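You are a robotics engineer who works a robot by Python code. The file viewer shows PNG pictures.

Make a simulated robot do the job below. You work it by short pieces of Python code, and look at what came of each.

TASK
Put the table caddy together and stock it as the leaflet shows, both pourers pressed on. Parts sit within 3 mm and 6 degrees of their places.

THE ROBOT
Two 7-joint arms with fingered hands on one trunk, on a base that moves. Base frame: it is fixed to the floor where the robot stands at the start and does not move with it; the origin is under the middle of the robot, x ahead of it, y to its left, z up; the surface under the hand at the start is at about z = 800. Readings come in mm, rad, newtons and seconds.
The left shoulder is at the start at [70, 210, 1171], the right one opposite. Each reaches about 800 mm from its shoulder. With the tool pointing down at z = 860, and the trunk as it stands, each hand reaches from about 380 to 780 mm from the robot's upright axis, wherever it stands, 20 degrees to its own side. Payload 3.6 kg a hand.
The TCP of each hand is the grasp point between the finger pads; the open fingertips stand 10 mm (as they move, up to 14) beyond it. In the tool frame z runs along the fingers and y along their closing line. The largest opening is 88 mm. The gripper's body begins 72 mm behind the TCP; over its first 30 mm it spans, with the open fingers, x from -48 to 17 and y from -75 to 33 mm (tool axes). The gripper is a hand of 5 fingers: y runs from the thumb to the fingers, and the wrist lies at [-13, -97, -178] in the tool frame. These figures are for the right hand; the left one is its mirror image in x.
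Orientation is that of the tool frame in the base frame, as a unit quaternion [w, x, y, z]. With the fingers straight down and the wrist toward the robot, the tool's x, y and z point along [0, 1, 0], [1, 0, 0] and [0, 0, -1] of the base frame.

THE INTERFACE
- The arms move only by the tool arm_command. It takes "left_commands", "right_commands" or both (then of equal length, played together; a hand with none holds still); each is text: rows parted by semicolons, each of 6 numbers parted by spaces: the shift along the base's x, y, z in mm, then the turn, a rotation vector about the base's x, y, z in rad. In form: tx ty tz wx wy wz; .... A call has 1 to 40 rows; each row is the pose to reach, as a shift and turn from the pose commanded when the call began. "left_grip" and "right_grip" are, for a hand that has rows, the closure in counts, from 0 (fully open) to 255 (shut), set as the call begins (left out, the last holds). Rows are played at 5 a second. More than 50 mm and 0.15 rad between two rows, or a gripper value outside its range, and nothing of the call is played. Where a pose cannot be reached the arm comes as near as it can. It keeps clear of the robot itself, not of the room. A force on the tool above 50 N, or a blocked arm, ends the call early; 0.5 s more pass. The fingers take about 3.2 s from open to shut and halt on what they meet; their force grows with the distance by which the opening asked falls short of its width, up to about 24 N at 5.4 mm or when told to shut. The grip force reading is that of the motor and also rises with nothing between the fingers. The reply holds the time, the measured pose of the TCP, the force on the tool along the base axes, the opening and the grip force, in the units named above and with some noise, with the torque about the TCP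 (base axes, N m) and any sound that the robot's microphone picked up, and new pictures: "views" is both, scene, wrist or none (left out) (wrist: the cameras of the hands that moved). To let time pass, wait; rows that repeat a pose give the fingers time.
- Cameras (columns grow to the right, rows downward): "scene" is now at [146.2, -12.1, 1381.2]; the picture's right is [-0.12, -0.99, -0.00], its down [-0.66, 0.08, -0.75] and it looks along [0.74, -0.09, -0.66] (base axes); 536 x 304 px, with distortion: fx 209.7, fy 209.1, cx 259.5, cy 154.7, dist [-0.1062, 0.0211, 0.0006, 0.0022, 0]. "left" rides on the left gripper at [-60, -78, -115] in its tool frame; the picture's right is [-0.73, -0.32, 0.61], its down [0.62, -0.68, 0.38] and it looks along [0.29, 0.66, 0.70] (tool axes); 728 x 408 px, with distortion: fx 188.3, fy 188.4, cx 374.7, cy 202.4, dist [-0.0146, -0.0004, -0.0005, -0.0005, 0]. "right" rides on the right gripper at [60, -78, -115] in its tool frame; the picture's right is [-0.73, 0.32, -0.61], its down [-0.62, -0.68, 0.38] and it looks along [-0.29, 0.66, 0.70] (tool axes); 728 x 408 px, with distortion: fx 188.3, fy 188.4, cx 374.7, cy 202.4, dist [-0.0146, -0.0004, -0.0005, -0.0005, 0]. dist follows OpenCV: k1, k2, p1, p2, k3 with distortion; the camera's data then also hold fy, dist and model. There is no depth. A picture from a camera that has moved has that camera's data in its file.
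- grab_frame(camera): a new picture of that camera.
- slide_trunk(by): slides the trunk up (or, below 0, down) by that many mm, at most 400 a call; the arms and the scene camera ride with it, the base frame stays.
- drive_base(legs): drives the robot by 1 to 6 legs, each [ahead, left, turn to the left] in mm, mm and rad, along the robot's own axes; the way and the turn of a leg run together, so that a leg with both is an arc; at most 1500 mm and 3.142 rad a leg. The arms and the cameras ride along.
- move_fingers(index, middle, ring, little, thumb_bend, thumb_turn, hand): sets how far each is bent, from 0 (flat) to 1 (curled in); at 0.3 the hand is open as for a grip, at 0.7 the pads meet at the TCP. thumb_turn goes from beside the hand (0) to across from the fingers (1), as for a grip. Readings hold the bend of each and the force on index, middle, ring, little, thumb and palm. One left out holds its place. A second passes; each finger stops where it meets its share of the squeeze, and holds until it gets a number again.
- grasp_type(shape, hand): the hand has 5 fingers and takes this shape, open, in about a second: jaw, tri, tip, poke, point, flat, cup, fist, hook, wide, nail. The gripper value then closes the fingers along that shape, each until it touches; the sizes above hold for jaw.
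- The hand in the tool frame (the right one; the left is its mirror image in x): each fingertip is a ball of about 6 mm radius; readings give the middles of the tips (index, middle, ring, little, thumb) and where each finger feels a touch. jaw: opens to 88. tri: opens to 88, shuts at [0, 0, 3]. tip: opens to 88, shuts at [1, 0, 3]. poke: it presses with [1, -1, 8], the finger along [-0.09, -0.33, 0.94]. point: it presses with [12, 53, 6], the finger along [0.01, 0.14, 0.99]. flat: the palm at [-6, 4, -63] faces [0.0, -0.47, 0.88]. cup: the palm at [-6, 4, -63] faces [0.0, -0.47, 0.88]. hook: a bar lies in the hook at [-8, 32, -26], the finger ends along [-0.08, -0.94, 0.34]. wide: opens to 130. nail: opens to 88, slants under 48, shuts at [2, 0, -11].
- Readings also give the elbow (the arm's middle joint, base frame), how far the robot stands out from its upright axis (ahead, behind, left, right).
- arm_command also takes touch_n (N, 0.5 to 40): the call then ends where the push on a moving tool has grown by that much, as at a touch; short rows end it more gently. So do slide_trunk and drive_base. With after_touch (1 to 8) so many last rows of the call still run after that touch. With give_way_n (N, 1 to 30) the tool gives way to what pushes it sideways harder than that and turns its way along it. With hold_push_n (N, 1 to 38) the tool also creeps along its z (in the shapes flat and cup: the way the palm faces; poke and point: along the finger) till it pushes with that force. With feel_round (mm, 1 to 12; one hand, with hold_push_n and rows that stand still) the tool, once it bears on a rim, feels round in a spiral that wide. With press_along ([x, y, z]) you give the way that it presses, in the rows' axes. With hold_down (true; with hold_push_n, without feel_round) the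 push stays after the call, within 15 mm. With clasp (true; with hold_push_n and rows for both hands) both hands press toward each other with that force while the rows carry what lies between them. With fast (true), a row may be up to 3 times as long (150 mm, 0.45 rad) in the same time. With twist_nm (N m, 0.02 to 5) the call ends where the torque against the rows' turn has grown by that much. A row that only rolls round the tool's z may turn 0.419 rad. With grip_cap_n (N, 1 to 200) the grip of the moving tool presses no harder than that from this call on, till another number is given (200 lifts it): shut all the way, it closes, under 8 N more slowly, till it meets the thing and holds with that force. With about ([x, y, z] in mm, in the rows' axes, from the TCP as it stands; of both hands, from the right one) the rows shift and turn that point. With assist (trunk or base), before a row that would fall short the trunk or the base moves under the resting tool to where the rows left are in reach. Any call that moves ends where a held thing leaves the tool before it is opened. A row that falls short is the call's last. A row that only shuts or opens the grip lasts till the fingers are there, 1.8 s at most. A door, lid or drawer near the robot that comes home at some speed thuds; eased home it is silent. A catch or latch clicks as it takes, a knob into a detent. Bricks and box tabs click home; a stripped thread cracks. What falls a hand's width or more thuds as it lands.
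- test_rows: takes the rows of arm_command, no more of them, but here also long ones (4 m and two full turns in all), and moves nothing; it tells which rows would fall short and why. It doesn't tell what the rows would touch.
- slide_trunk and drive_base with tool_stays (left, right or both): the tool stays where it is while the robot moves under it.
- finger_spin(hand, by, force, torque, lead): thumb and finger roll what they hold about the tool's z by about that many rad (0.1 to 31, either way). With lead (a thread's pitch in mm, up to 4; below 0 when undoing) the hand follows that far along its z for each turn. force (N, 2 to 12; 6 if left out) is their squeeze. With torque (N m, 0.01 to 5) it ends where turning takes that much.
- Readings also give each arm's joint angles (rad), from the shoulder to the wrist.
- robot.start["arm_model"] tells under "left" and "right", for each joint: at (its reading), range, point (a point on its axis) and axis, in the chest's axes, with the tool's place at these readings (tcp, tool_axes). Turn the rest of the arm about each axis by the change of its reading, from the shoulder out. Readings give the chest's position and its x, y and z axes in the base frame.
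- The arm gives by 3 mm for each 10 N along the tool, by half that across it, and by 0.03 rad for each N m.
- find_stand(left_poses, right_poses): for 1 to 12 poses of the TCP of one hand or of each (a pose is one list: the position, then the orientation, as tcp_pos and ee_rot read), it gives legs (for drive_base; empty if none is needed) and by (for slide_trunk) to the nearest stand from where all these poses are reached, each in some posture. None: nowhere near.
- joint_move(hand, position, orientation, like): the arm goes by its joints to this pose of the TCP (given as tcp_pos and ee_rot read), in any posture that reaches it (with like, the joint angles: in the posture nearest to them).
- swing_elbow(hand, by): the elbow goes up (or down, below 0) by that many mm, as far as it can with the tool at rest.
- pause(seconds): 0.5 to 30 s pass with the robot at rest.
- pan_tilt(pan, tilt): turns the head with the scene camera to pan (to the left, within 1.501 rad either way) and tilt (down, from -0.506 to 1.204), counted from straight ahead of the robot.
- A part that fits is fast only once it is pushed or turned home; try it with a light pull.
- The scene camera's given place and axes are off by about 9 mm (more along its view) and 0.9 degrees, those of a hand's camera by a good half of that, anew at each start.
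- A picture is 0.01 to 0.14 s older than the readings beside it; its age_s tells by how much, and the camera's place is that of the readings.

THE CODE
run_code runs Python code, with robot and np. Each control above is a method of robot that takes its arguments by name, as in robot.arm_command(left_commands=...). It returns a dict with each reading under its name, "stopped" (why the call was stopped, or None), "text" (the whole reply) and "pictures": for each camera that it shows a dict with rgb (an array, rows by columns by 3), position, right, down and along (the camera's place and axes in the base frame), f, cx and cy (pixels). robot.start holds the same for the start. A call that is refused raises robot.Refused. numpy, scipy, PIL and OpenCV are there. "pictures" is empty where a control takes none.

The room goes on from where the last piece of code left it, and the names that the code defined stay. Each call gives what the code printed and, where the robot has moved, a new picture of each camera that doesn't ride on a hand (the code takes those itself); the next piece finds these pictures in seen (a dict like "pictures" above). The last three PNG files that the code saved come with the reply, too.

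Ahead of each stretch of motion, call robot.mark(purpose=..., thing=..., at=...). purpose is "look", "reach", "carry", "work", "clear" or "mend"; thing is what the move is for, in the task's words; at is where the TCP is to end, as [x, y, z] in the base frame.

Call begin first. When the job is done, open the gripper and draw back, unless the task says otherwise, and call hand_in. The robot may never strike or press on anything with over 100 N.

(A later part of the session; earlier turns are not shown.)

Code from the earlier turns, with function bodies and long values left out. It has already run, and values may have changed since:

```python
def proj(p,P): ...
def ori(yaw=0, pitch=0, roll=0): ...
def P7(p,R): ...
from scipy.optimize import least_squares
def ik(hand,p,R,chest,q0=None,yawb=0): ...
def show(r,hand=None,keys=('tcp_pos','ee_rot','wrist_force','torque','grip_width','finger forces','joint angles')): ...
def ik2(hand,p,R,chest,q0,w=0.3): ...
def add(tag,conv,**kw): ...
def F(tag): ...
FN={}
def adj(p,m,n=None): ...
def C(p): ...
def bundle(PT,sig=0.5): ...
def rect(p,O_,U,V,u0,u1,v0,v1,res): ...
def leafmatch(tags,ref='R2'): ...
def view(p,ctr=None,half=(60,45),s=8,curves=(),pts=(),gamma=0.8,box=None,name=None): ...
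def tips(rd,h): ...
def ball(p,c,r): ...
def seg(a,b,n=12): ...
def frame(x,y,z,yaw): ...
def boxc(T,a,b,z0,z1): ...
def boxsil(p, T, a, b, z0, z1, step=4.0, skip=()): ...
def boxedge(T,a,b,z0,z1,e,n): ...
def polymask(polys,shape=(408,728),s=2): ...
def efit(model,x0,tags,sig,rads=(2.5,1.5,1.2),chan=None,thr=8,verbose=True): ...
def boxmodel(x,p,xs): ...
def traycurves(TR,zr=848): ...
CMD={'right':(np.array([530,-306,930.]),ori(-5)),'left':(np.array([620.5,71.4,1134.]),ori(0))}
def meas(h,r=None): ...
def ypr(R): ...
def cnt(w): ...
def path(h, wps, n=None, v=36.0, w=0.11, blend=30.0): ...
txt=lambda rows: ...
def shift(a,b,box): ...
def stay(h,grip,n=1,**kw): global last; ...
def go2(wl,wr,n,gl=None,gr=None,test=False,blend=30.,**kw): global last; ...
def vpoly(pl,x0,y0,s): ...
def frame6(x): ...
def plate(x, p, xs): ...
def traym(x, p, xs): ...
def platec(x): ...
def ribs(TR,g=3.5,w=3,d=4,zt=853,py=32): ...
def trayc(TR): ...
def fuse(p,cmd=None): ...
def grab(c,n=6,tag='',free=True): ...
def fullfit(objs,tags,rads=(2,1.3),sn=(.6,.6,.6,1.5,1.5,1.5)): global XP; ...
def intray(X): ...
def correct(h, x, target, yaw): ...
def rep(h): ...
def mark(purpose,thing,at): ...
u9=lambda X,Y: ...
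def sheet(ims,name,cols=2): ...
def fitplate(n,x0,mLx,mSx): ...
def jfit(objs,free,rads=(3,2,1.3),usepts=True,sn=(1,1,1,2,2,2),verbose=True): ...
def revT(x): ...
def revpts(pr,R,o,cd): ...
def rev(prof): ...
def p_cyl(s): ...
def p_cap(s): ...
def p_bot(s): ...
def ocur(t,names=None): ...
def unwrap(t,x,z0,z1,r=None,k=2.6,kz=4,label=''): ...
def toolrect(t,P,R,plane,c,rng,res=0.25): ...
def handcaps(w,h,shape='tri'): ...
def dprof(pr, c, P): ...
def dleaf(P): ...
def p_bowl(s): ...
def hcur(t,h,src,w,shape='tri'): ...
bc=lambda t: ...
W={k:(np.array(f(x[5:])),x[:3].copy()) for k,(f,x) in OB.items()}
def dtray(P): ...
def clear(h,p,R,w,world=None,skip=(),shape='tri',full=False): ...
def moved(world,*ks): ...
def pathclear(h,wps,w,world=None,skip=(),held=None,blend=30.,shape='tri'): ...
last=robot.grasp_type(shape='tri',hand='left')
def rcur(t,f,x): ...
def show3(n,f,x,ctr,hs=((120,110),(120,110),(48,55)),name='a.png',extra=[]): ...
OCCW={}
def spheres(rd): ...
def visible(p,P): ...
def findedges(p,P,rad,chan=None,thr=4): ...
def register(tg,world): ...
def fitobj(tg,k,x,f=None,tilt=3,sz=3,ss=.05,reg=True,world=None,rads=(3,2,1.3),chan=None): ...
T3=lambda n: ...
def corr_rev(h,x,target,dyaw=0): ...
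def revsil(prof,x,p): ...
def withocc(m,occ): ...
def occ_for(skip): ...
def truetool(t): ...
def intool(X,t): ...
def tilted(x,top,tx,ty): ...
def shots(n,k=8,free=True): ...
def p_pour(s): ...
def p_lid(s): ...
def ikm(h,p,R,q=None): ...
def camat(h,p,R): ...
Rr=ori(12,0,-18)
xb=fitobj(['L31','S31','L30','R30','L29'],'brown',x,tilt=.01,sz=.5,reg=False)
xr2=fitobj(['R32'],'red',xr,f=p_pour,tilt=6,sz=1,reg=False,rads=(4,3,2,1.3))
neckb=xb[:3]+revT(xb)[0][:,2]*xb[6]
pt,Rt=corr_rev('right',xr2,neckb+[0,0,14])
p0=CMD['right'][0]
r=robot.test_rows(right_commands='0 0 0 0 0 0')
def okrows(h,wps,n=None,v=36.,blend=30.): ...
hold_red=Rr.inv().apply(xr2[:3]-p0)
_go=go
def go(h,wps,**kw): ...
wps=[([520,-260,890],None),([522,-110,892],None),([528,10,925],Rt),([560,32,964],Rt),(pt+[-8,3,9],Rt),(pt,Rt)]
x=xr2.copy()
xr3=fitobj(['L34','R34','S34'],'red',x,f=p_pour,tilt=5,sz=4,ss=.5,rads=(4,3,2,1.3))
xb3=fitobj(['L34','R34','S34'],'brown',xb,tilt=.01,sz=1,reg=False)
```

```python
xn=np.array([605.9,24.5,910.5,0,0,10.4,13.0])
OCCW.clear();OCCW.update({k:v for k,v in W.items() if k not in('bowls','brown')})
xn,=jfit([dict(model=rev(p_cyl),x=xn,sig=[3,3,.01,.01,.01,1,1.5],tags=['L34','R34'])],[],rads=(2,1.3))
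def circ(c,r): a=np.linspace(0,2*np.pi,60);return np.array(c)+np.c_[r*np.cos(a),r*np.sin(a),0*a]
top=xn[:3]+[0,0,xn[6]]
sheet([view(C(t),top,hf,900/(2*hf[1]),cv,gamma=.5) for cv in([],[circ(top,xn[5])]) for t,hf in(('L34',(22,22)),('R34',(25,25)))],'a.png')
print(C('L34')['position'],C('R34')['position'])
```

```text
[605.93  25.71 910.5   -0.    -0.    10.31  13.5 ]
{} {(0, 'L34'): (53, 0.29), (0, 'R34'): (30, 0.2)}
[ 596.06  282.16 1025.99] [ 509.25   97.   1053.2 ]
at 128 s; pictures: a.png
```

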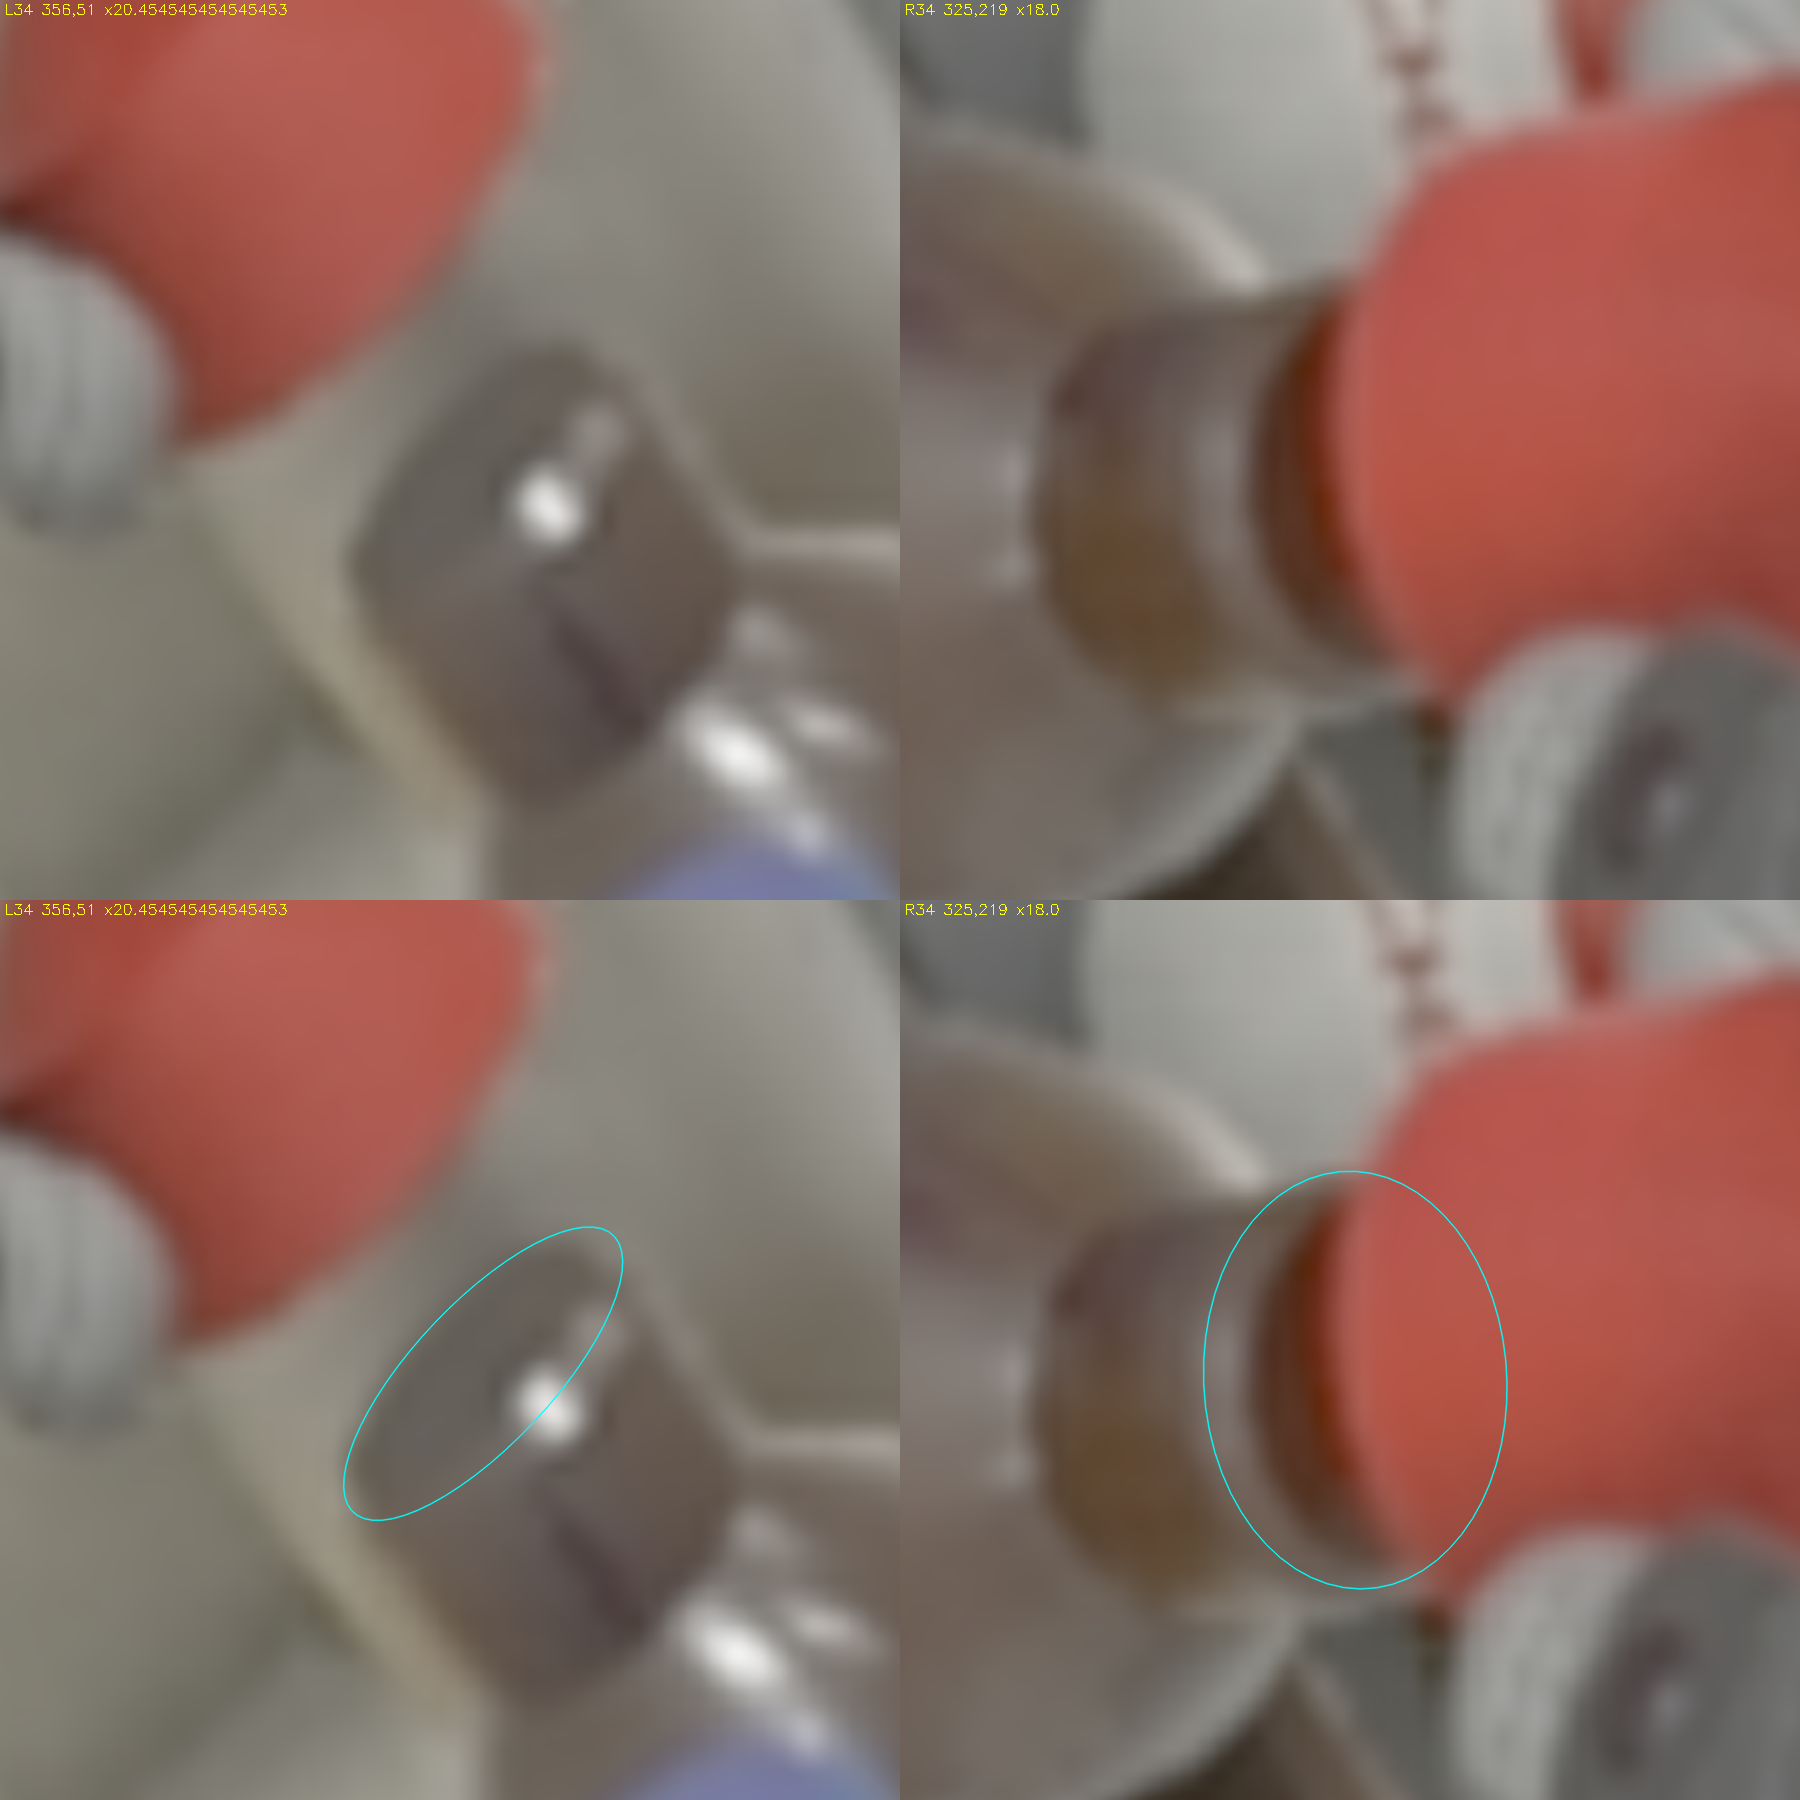

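```python
nb=np.array([605.9,24.6,923.8])
p1,R1=corr_rev('right',xr3,nb+[0,0,7]);p2,_=corr_rev('right',xr3,nb+[0,0,-17])
print(p1,p2,ypr(R1),clear('right',p2,R1,22,skip=('red',),full=True))
mark('carry','red pourer',p2+[0,0,3])
go('right',[(p1,R1),(p2,None)],n=12,blend=3,touch_n=5)
shots(35,free=False)
x=xr3.copy();x[:3]=nb+[0,0,meas('right')[0][2]-p1[2]+7];x[3:5]=0;print(x[:3])
xr4=fitobj(['L35','R35'],'red',x,f=p_pour,tilt=5,sz=3,ss=.05)
sheet([view(C(t),nb+[0,0,5],hf,900/(2*hf[1]),rcur(t,p_pour,xr4)+rcur(t,p_bot,xb3),gamma=.7) for t,hf in(('L35',(40,40)),('R35',(60,60)))],'a.png')
```

```text
[604.79  23.25 945.89] [604.79  23.25 921.89] [ 12.01   0.5  -14.42] {'tube': 9.4, 'brown': -0.1}
right stopped: stopped in row 12 (right hand): the force on the tool changed by as much as was asked; the commanded pose now lies on the row's line, as far along as the tool got t 131.0 pos [605.8  23.4 926.8] ypr [ 12.22   0.24 -14.57] | cmd [604.79  23.25 926.8 ] [ 12.01   0.5  -14.42]
    {'wrist_force': [0.6, -0.4, -0.3], 'torque': [-0.01, 0.0, 0.04], 'grip_width': 20.4, 'finger_force': 24.2, 'finger forces': [10.8, 10.5, 0.0, 0.0, 22.1, 0.1], 'fingertips': [[6.4, 17.9, 3.0], [-8.5, 15.1, 2.4], [-20.6, -3.8, -54.7], [-31.6, -4.8, -58.9], [0.0, -17.5, 2.4]], 'touch': [[6.0, 15.0, 3.2], [-7.5, 11.9, 2.0], None, None, [0.3, -14.0, 2.4]], 'joint angles': [1.901, 0.141, -2.136, 1.904, 1.011, -1.222, 1.662], 'elbow': [481.5, -214.9, 1257.0]}
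    {'chest position': [118.6, 16.6, 1173.1], 'heard': 'snap'}
[605.9   24.6  911.71]
{'L35': [-1.0, 0.1, -1.1, 0.1, 0.9, 2.9], 'R35': [-0.5, -0.8, -0.4, 1.9, -0.5, 1.2]}
[605.91  24.29 912.32   0.42   0.08  14.39  35.3   17.13   4.59  24.42
   2.83]
{} {(0, 'L35'): (51, 0.39), (0, 'R35'): (42, 0.21)}
at 131 s; pictures: scene, a.png
```

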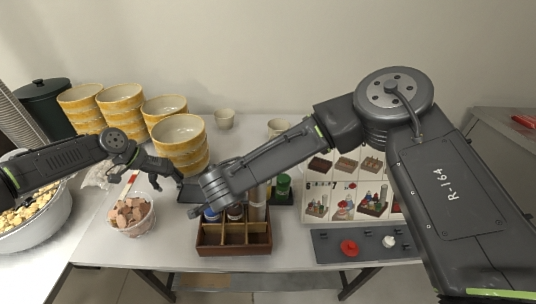

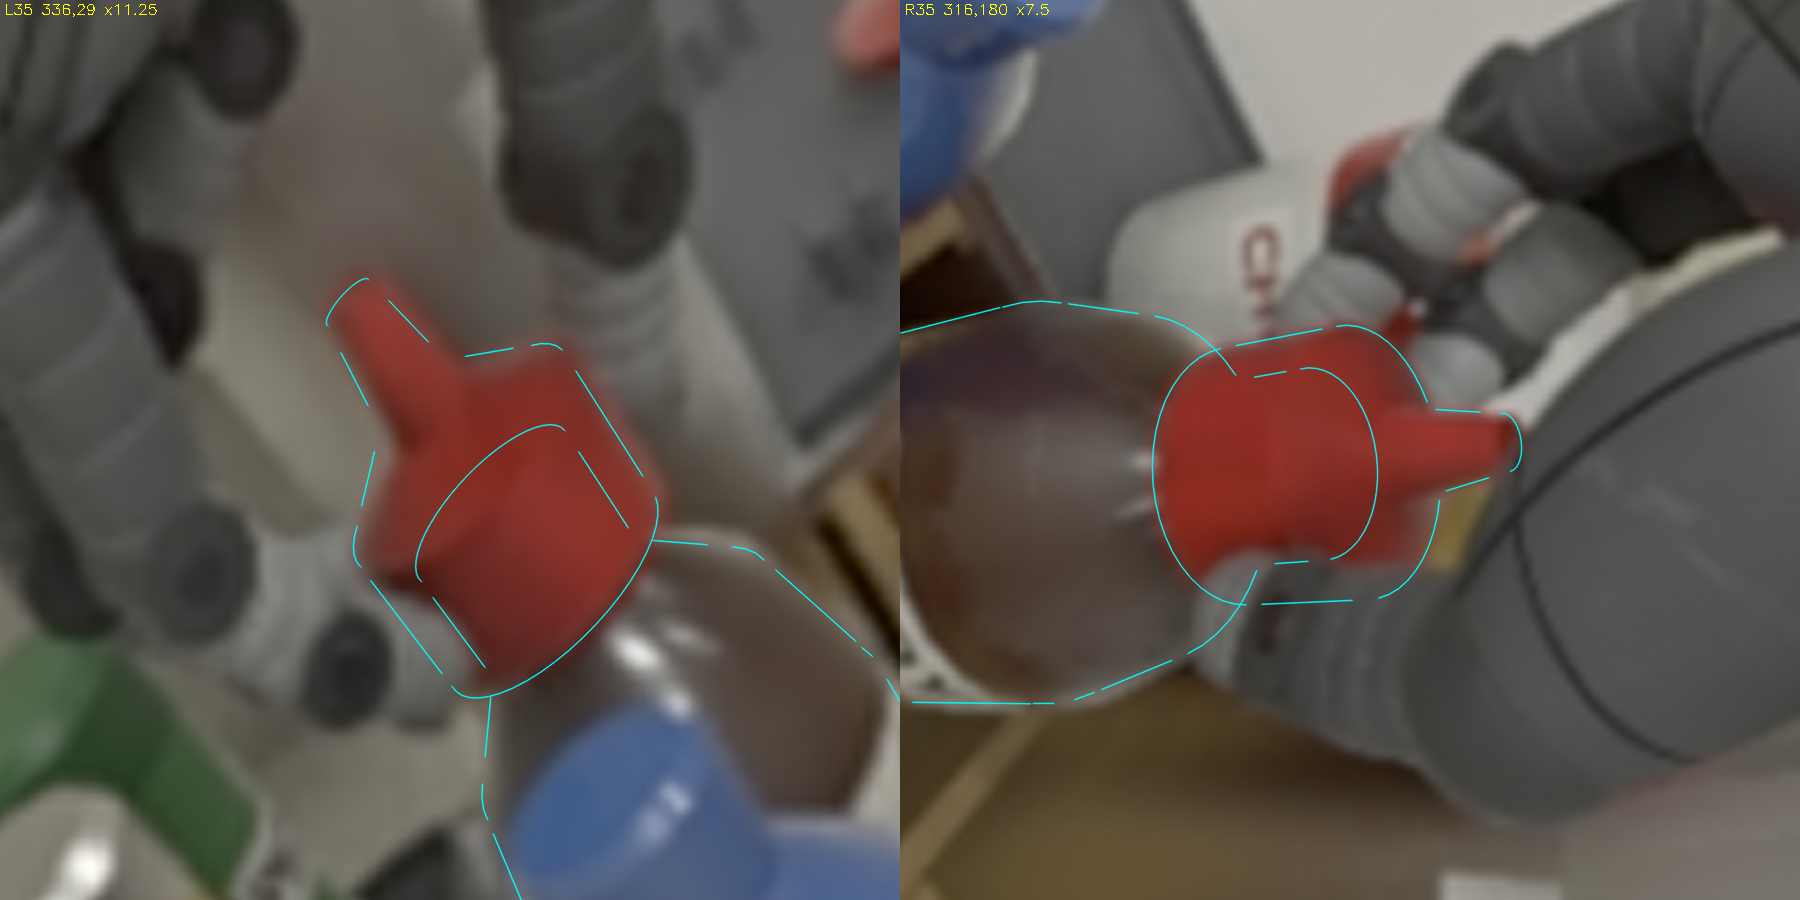

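```python
ps=CMD['right'][0].copy()
mark('work','red pourer',ps-[0,0,1])
go('right',[(ps-[0,0,7],None)],n=6,touch_n=14)
grab('left',8,'L36');grab('right',8,'R36',False)
FN['L36']=FN['L35'].copy()
xr5=fitobj(['L36','R36'],'red',xr4,f=p_pour,tilt=5,sz=3,ss=.05)
sheet([view(C(t),nb+[0,0,5],hf,900/(2*hf[1]),rcur(t,p_pour,xr4)+rcur(t,p_bot,xb3),gamma=.7) for t,hf in(('L36',(40,40)),('R36',(60,60)))],'a.png')
```

```text
right stopped: None t 132.5 pos [605.9  23.7 926. ] ypr [ 12.13   0.74 -14.62] | cmd [604.79  23.25 919.8 ] [ 12.01   0.5  -14.42]
    {'wrist_force': [1.4, -0.7, 11.6], 'torque': [0.03, -0.11, -0.06], 'grip_width': 20.4, 'finger_force': 23.9, 'finger forces': [10.8, 15.8, 0.0, 0.0, 23.0, 0.0], 'fingertips': [[9.2, 16.4, 2.8], [-5.3, 15.5, 3.1], [-20.6, -3.8, -54.7], [-31.6, -4.8, -58.9], [-0.8, -17.1, 1.8]], 'touch': [[6.5, 14.0, 3.0], [-4.9, 12.3, 3.3], None, None, [-0.6, -13.7, 2.3]], 'joint angles': [1.894, 0.14, -2.138, 1.899, 1.0, -1.225, 1.669], 'elbow': [482.2, -215.8, 1255.4]}
    {'chest position': [118.4, 15.4, 1173.2]}
{'L36': [-1.2, 0.2, -1.2, -0.8, 0.7, 1.8], 'R36': [0.1, -1.2, -0.3, 1.3, 0.6, 1.8]}
[605.74  25.23 912.31   0.74   0.52  14.4   35.31  17.13   4.59  24.42
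   2.84]
{} {(0, 'L36'): (51, 0.39), (0, 'R36'): (44, 0.12)}
at 133 s; pictures: scene, a.png
```

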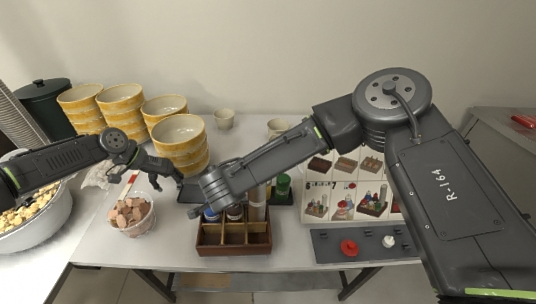

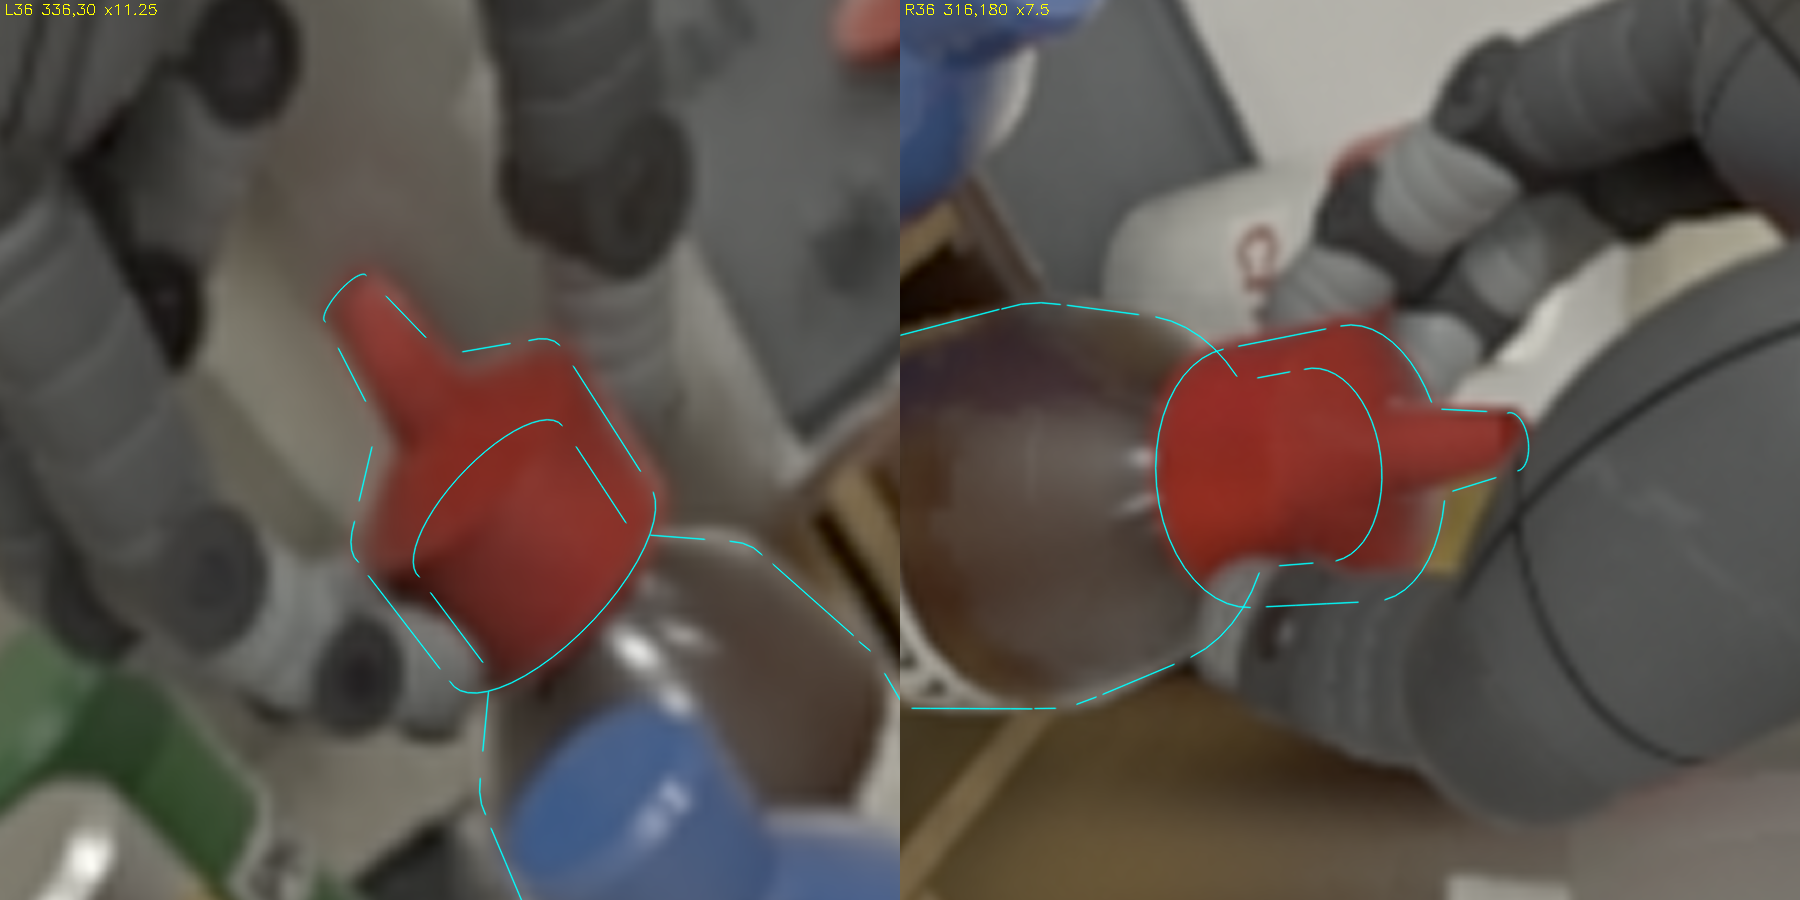

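```python
mark('work','red pourer',ps+[0,0,4])
go('right',[(ps+[0,0,4.5],None)],n=3,hold=2)
grab('left',8,'L37');grab('right',8,'R37',False)
xr6=fitobj(['L37','R37'],'red',xr4+np.r_[0,0,3,np.zeros(8)],f=p_pour,tilt=5,sz=3,ss=.05)
W['red']=(W['red'][0],xr6[:3].copy())
xb6=fitobj(['L37','R37'],'brown',xb3+np.r_[0,0,1.5,np.zeros(9)],tilt=2,sz=3,reg=False)
sheet([view(C(t),box=bx,s=900/(bx[3]-bx[1]),curves=rcur(t,p_bot,xb3),gamma=.7) for t,bx in(('L35',(340,30,440,130)),('R35',(280,170,420,310)),('L37',(340,30,440,130)),('R37',(280,170,420,310)))],'a.png')
```

```text
right stopped: None t 133.7 pos [604.9  22.8 930.8] ypr [ 12.39   0.31 -14.5 ] | cmd [604.79  23.25 931.3 ] [ 12.01   0.5  -14.42]
    {'wrist_force': [0.1, -0.3, -2.0], 'mean force': [-0.13, 0.03, -2.27], 'torque': [-0.02, 0.0, 0.03], 'grip_width': 19.9, 'finger_force': 24.6, 'finger forces': [10.2, 10.9, 0.1, 0.1, 21.9, 0.0], 'fingertips': [[9.2, 16.4, 2.8], [-7.9, 15.3, 2.8], [-20.6, -3.8, -54.7], [-31.6, -4.8, -58.9], [1.4, -17.3, 2.0]], 'touch': [[7.4, 14.6, 3.5], [-6.5, 11.9, 3.5], None, None, [1.8, -13.8, 2.1]], 'joint angles': [1.904, 0.147, -2.128, 1.908, 1.018, -1.229, 1.653], 'elbow': [480.9, -216.5, 1261.0]}
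    {'chest position': [119.6, 15.9, 1172.2]}
{'L37': [-1.3, 0.4, -1.1, -0.7, 0.6, 1.6], 'R37': [-0.5, -1.2, -0.6, 0.3, -0.2, 2.5]}
[605.46  25.04 915.67   0.38   0.07  14.4   35.31  17.13   4.58  24.42
   2.84]
{} {(0, 'L37'): (52, 0.26), (0, 'R37'): (47, 0.21)}
[606.24  25.09 809.33   0.16  -1.21  25.04 117.59  10.32  73.79  20.41
  91.69 102.98]
{} {(0, 'L37'): (23, 0.3), (0, 'R37'): (30, 0.16)}
off cell [ 0.92 -0.58  4.53]
at 134 s; pictures: scene, a.png
```

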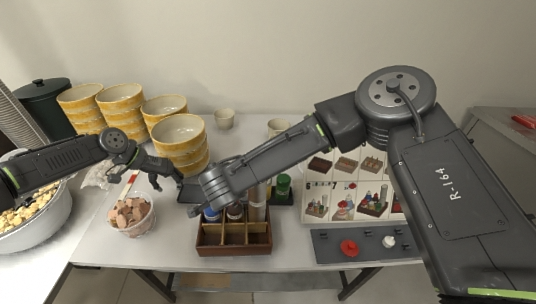

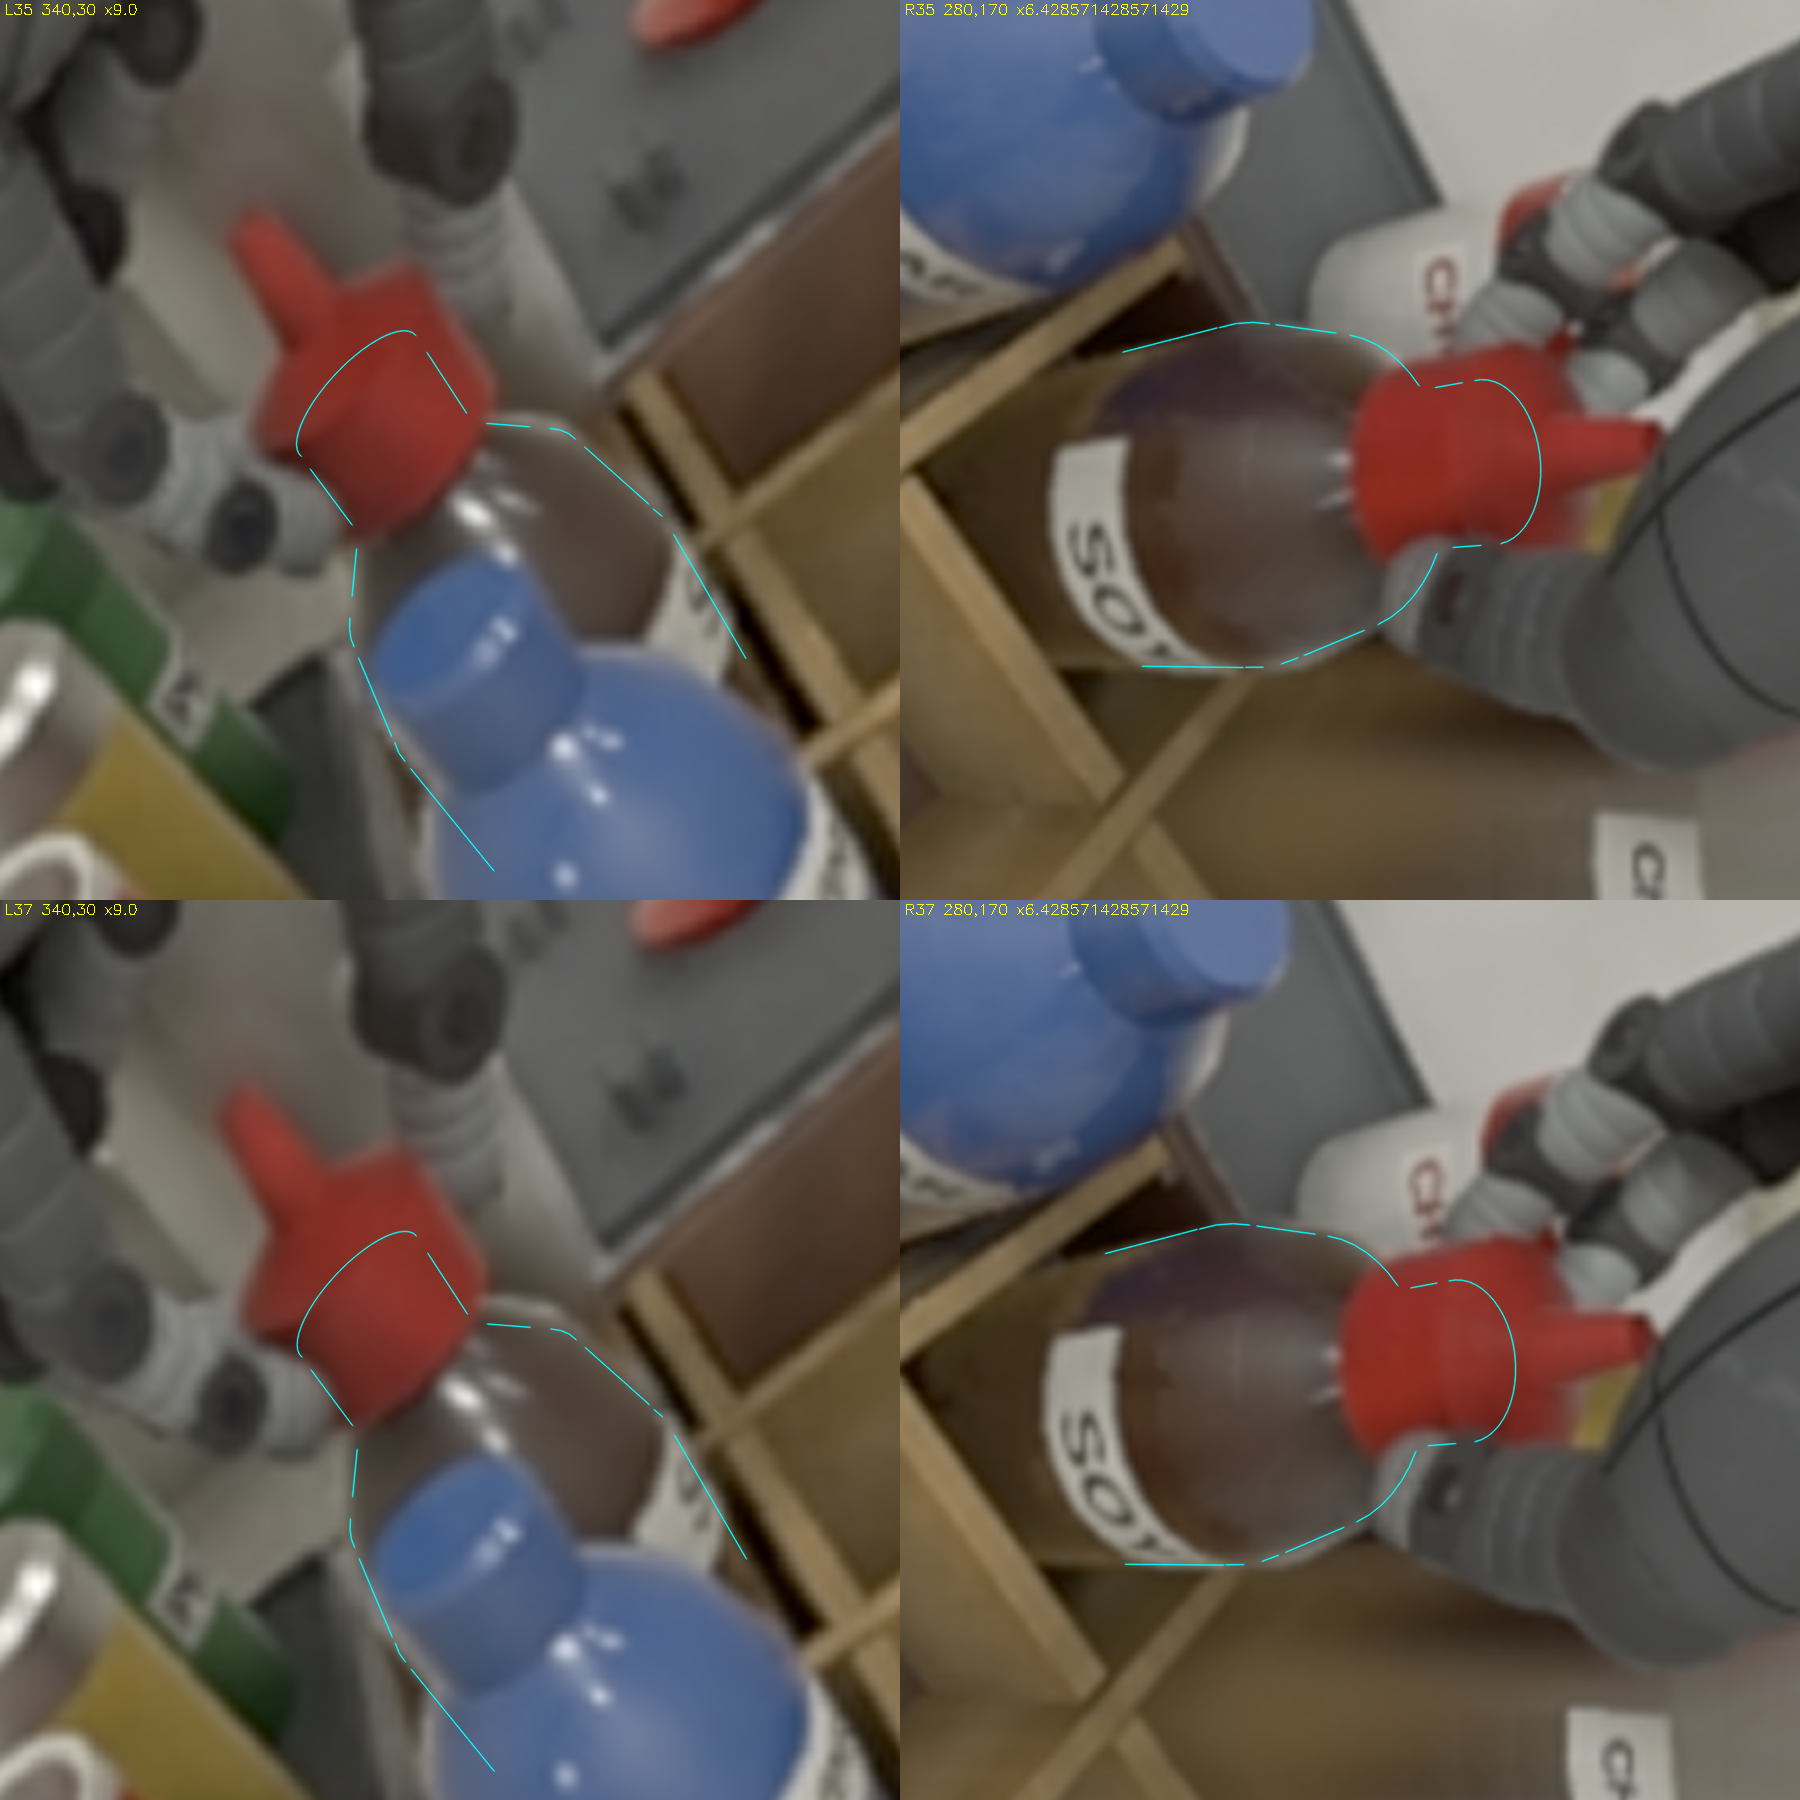

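```python
pe=ps+[-0.4,0.4,-0.4]
mark('work','red pourer',pe)
go('right',[(pe,None)],n=3)
mark('clear','red pourer',pe)
stay('right',cnt(44))
W['red']=(np.array(p_pour(xr4[5:])),np.array([605.4,25.3,912.2]));W['brown']=(W['brown'][0],np.array([605.6,25.3,806.]))
xw=np.r_[482.5,-416.,809.,0,0,xr4[5:]]
for t in('R31','R32'): FN.pop(t,None)
F('R33')['tool']
xx=fitobj(['R31'],'red',np.r_[470,-344,809,0,0,xr4[5:]],f=p_pour,tilt=.01,sz=3,reg=False,rads=(4,3,2,1.3))
xw=fitobj(['R31','R32'],'white',xw,f=p_pour,tilt=.01,sz=.5,reg=False,rads=(5,3,2,1.3))
xw2=fitobj(['S34','S35'],'white',xw,f=p_pour,tilt=.01,sz=.5,reg=False,rads=(2,1.3))
sheet([view(C(t),xw[:3]+[0,0,15],hf,600/(2*hf[1]),rcur(t,p_pour,xw),gamma=.9) for t,hf in(('R32',(35,35)),('R33',(35,35)),('S35',(20,20)))],'a.png',3)
```

```text
right stopped: None t 135.3 pos [604.9  23.4 927.7] ypr [ 12.34   0.46 -14.68] | cmd [604.39  23.65 926.4 ] [ 12.01   0.5  -14.42]
    {'wrist_force': [0.7, -1.0, 3.4], 'torque': [0.04, -0.03, -0.01], 'grip_width': 19.7, 'finger_force': 24.1, 'finger forces': [10.9, 12.6, 0.0, 0.0, 23.1, 0.0], 'fingertips': [[9.2, 16.4, 2.8], [-7.9, 15.3, 2.8], [-20.6, -3.8, -54.7], [-31.6, -4.8, -58.9], [1.4, -17.3, 2.0]], 'touch': [[6.2, 15.1, 3.4], [-5.7, 12.9, 3.3], None, None, [1.0, -13.9, 1.6]], 'joint angles': [1.895, 0.145, -2.129, 1.906, 1.005, -1.229, 1.66], 'elbow': [481.4, -215.9, 1258.6]}
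    {'chest position': [119.2, 15.6, 1172.4]}
right stopped: None t 137.2 pos [603.9  22.7 925.7] ypr [ 12.22   0.24 -14.57] | cmd [604.39  23.65 926.4 ] [ 12.01   0.5  -14.42]
    {'wrist_force': [-0.8, -0.5, -0.2], 'mean force': [0.36, -0.26, 1.24], 'torque': [0.01, -0.01, -0.02], 'grip_width': 44.2, 'finger_force': 0.1, 'finger forces': [0.0, 0.0, 0.0, 0.1, 0.1, 0.1], 'fingertips': [[6.6, 27.3, 2.8], [-8.1, 27.9, 2.4], [-21.4, -6.5, -46.9], [-30.1, -5.5, -51.4], [0.4, -28.6, 3.0]], 'joint angles': [1.895, 0.145, -2.131, 1.906, 1.005, -1.229, 1.66], 'elbow': [481.4, -215.9, 1258.6]}
    {'chest position': [119.4, 15.8, 1172.3]}
[ 469.73 -344.12  807.05   -0.      0.     14.39   35.3    17.12    4.59
   24.42    2.84]
{} {(0, 'R31'): (44, 0.22)}
[ 480.35 -416.79  807.69    0.     -0.     14.38   35.28   17.11    4.59
   24.42    2.82]
{} {(0, 'R31'): (50, 0.27), (0, 'R32'): (55, 0.18)}
[ 481.26 -416.33  807.83    0.     -0.     14.42   35.28   17.12    4.59
   24.42    2.83]
{} {(0, 'S34'): (84, 0.08), (0, 'S35'): (84, 0.18)}
at 137 s; pictures: scene, a.png
```

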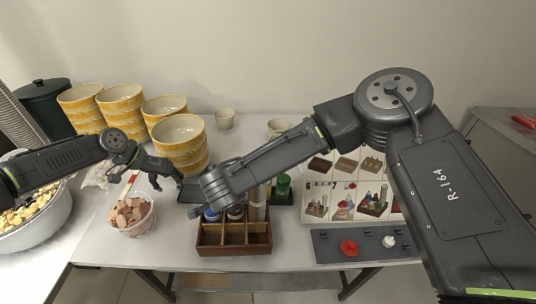

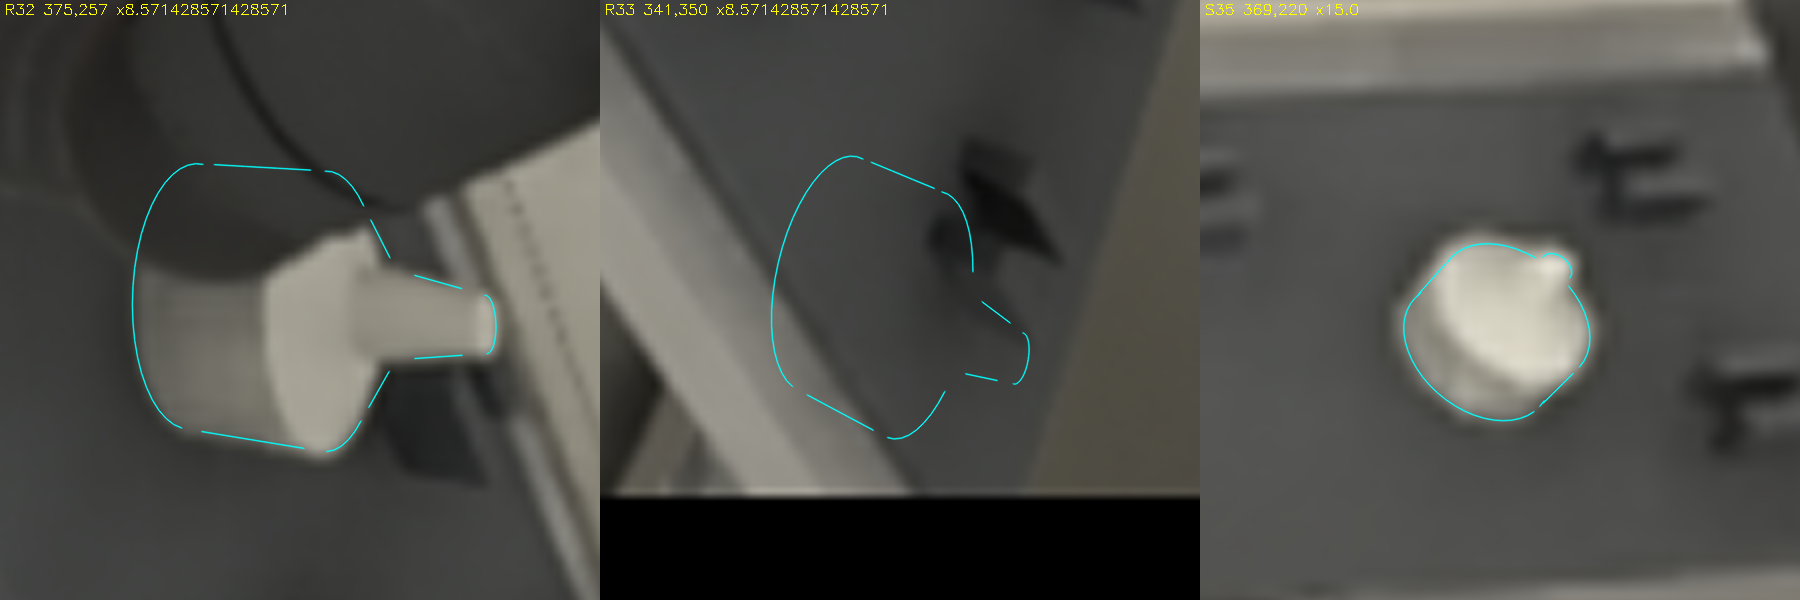

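```python
xw[:3]=[480.7,-416.5,807.8];W['white']=(np.array(p_pour(xw[5:])),xw[:3].copy())
def bp(p,uv,z):
    f=lambda xy:proj(p,np.r_[xy,z])[0]-np.array(uv)
    return np.r_[least_squares(f,[500.,-200.]).x,z]
for q in((1580,140),(1700,205),(1700,380),(1720,440),(1230,180),(1240,240)):
    print(bp(C('S35'),(369+(q[0]-1200)/15-.5,220+q[1]/15-.5),812))
pv=np.array([610.5,89.5,925.])
for yaw in(0,15,30,45):
    for roll in(0,-6):
        R=ori(yaw,0,roll);print(yaw,roll,clear('right',pv,R,44,skip=('blue',),full=True),ikm('right',pv,R),ikm('right',[480.7,-416.5,821],R))
```

```text
[ 518.6  -461.41  812.  ]
[ 500.85 -479.08  812.  ]
[ 465.92 -456.63  812.  ]
[ 453.91 -453.49  812.  ]
[ 521.28 -381.13  812.  ]
[ 508.48 -376.8   812.  ]
0 0 {'red': 24.8} (0.0, 0.3) (0.0, 0.43)
0 -6 {'red': 29.4} (0.0, 0.3) (0.0, 0.38)
15 0 {'red': 29.9} (0.0, 0.37) (0.0, 0.5)
15 -6 {} (0.0, 0.32) (0.0, 0.45)
30 0 {} (0.0, 0.5) (0.0, 0.3)
30 -6 {} (0.0, 0.48) (0.0, 0.36)
45 0 {'tube': 15.2, 'brown': 29.2, 'red': 24.4} (0.0, 0.47) (0.0, 0.3)
45 -6 {'tube': 27.9, 'brown': 29.6, 'red': 24.9} (0.0, 0.46) (0.0, 0.3)
at 137 s; pictures: none, as the robot has not moved
```

```python
Rw=ori(10,0,0);pw=np.array([480.7,-416.5,822.0])+Rw.apply([0.5,0,0])
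p0=CMD['right'][0]
wps=[(p0+[-2,6,50],None),([535,28,972],None),([522,-30,915],ori(10,0,-8)),([522,-120,892],Rw),([520,-270,888],None),(pw+[0,0,58],None),(pw,None)]
print(pathclear('right',wps,44),okrows('right',wps))
```

```text
{'tube': 9.3, 'brown': 10.6, 'red': 6.7, 'white': 7.6, 'table': 12.0} (True, 'every row is in reach')
at 137 s; pictures: scene
```

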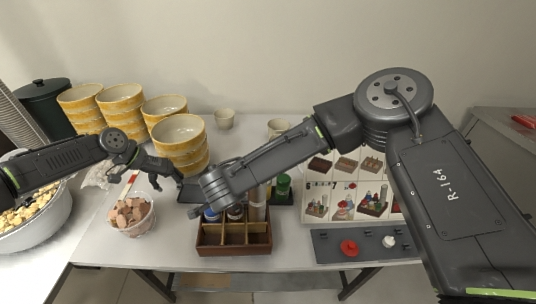

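```python
pw[2]=821.3;wps[-1]=(pw,None)
mark('reach','white pourer',pw)
go('right',wps,v=40)
shots(38)
xw3=fitobj(['R38'],'white',xw,f=p_pour,tilt=.01,sz=2,reg=False,rads=(4,3,2,1.3))
print(intool(xw3[:3]+[0,0,10],'R38'))
xr7=fitobj(['L38','S38'],'red',xr4,f=p_pour,tilt=2,sz=2)
xb7=fitobj(['L38','S38'],'brown',xb3,tilt=.01,sz=1,reg=False)
sheet([view(C('R38'),xw[:3]+[0,0,15],(75,75),6,rcur('R38',p_pour,xw3),gamma=.8),view(C('L38'),nb,(50,50),9,rcur('L38',p_pour,xr7)+rcur('L38',p_bot,xb7),gamma=.7)],'a.png')
```

```text
right stopped: None t 142.4 pos [ 480.7 -417.1  822.6] ypr [10.39 -0.    0.  ] | cmd [ 480.61 -416.01  821.3 ] [10. -0.  0.]
    {'wrist_force': [0.2, -0.7, -1.5], 'torque': [-0.03, -0.04, -0.02], 'grip_width': 44.4, 'finger_force': 0.1, 'finger forces': [0.1, 0.1, 0.0, 0.1, 0.1, 0.0], 'fingertips': [[6.6, 27.3, 2.8], [-6.2, 28.0, 2.3], [-21.3, -4.4, -46.8], [-30.1, -5.5, -51.4], [0.4, -28.6, 3.0]], 'joint angles': [1.599, 1.785, -2.199, 2.033, 1.037, -0.408, 0.332], 'elbow': [142.3, -500.6, 1156.5]}
    {'chest position': [117.9, 13.7, 1173.4]}
[ 479.5  -418.08  808.32    0.     -0.     14.38   35.28   17.11    4.59
   24.42    2.83]
{} {(0, 'R38'): (60, 0.09)}
[-1.02 -1.1   3.87]
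{'L38': [-1.2, 0.2, -1.4, -1.4, 0.6, 1.7], 'S38': [-0.3, -0.1, 0.3, -0.1, -0.4, 0.5]}
[606.73  24.11 912.48  -0.13   0.25  14.42  35.29  17.13   4.59  24.42
   2.82]
{} {(0, 'L38'): (67, 0.38), (0, 'S38'): (57, 0.32)}
[606.25  23.9  806.13  -0.    -0.    25.03 117.59  10.32  73.79  20.41
  91.69 102.98]
{} {(0, 'L38'): (18, 0.16), (0, 'S38'): (31, 0.46)}
off cell [ 0.99 -1.77  1.33]
at 142 s; pictures: scene, a.png
```

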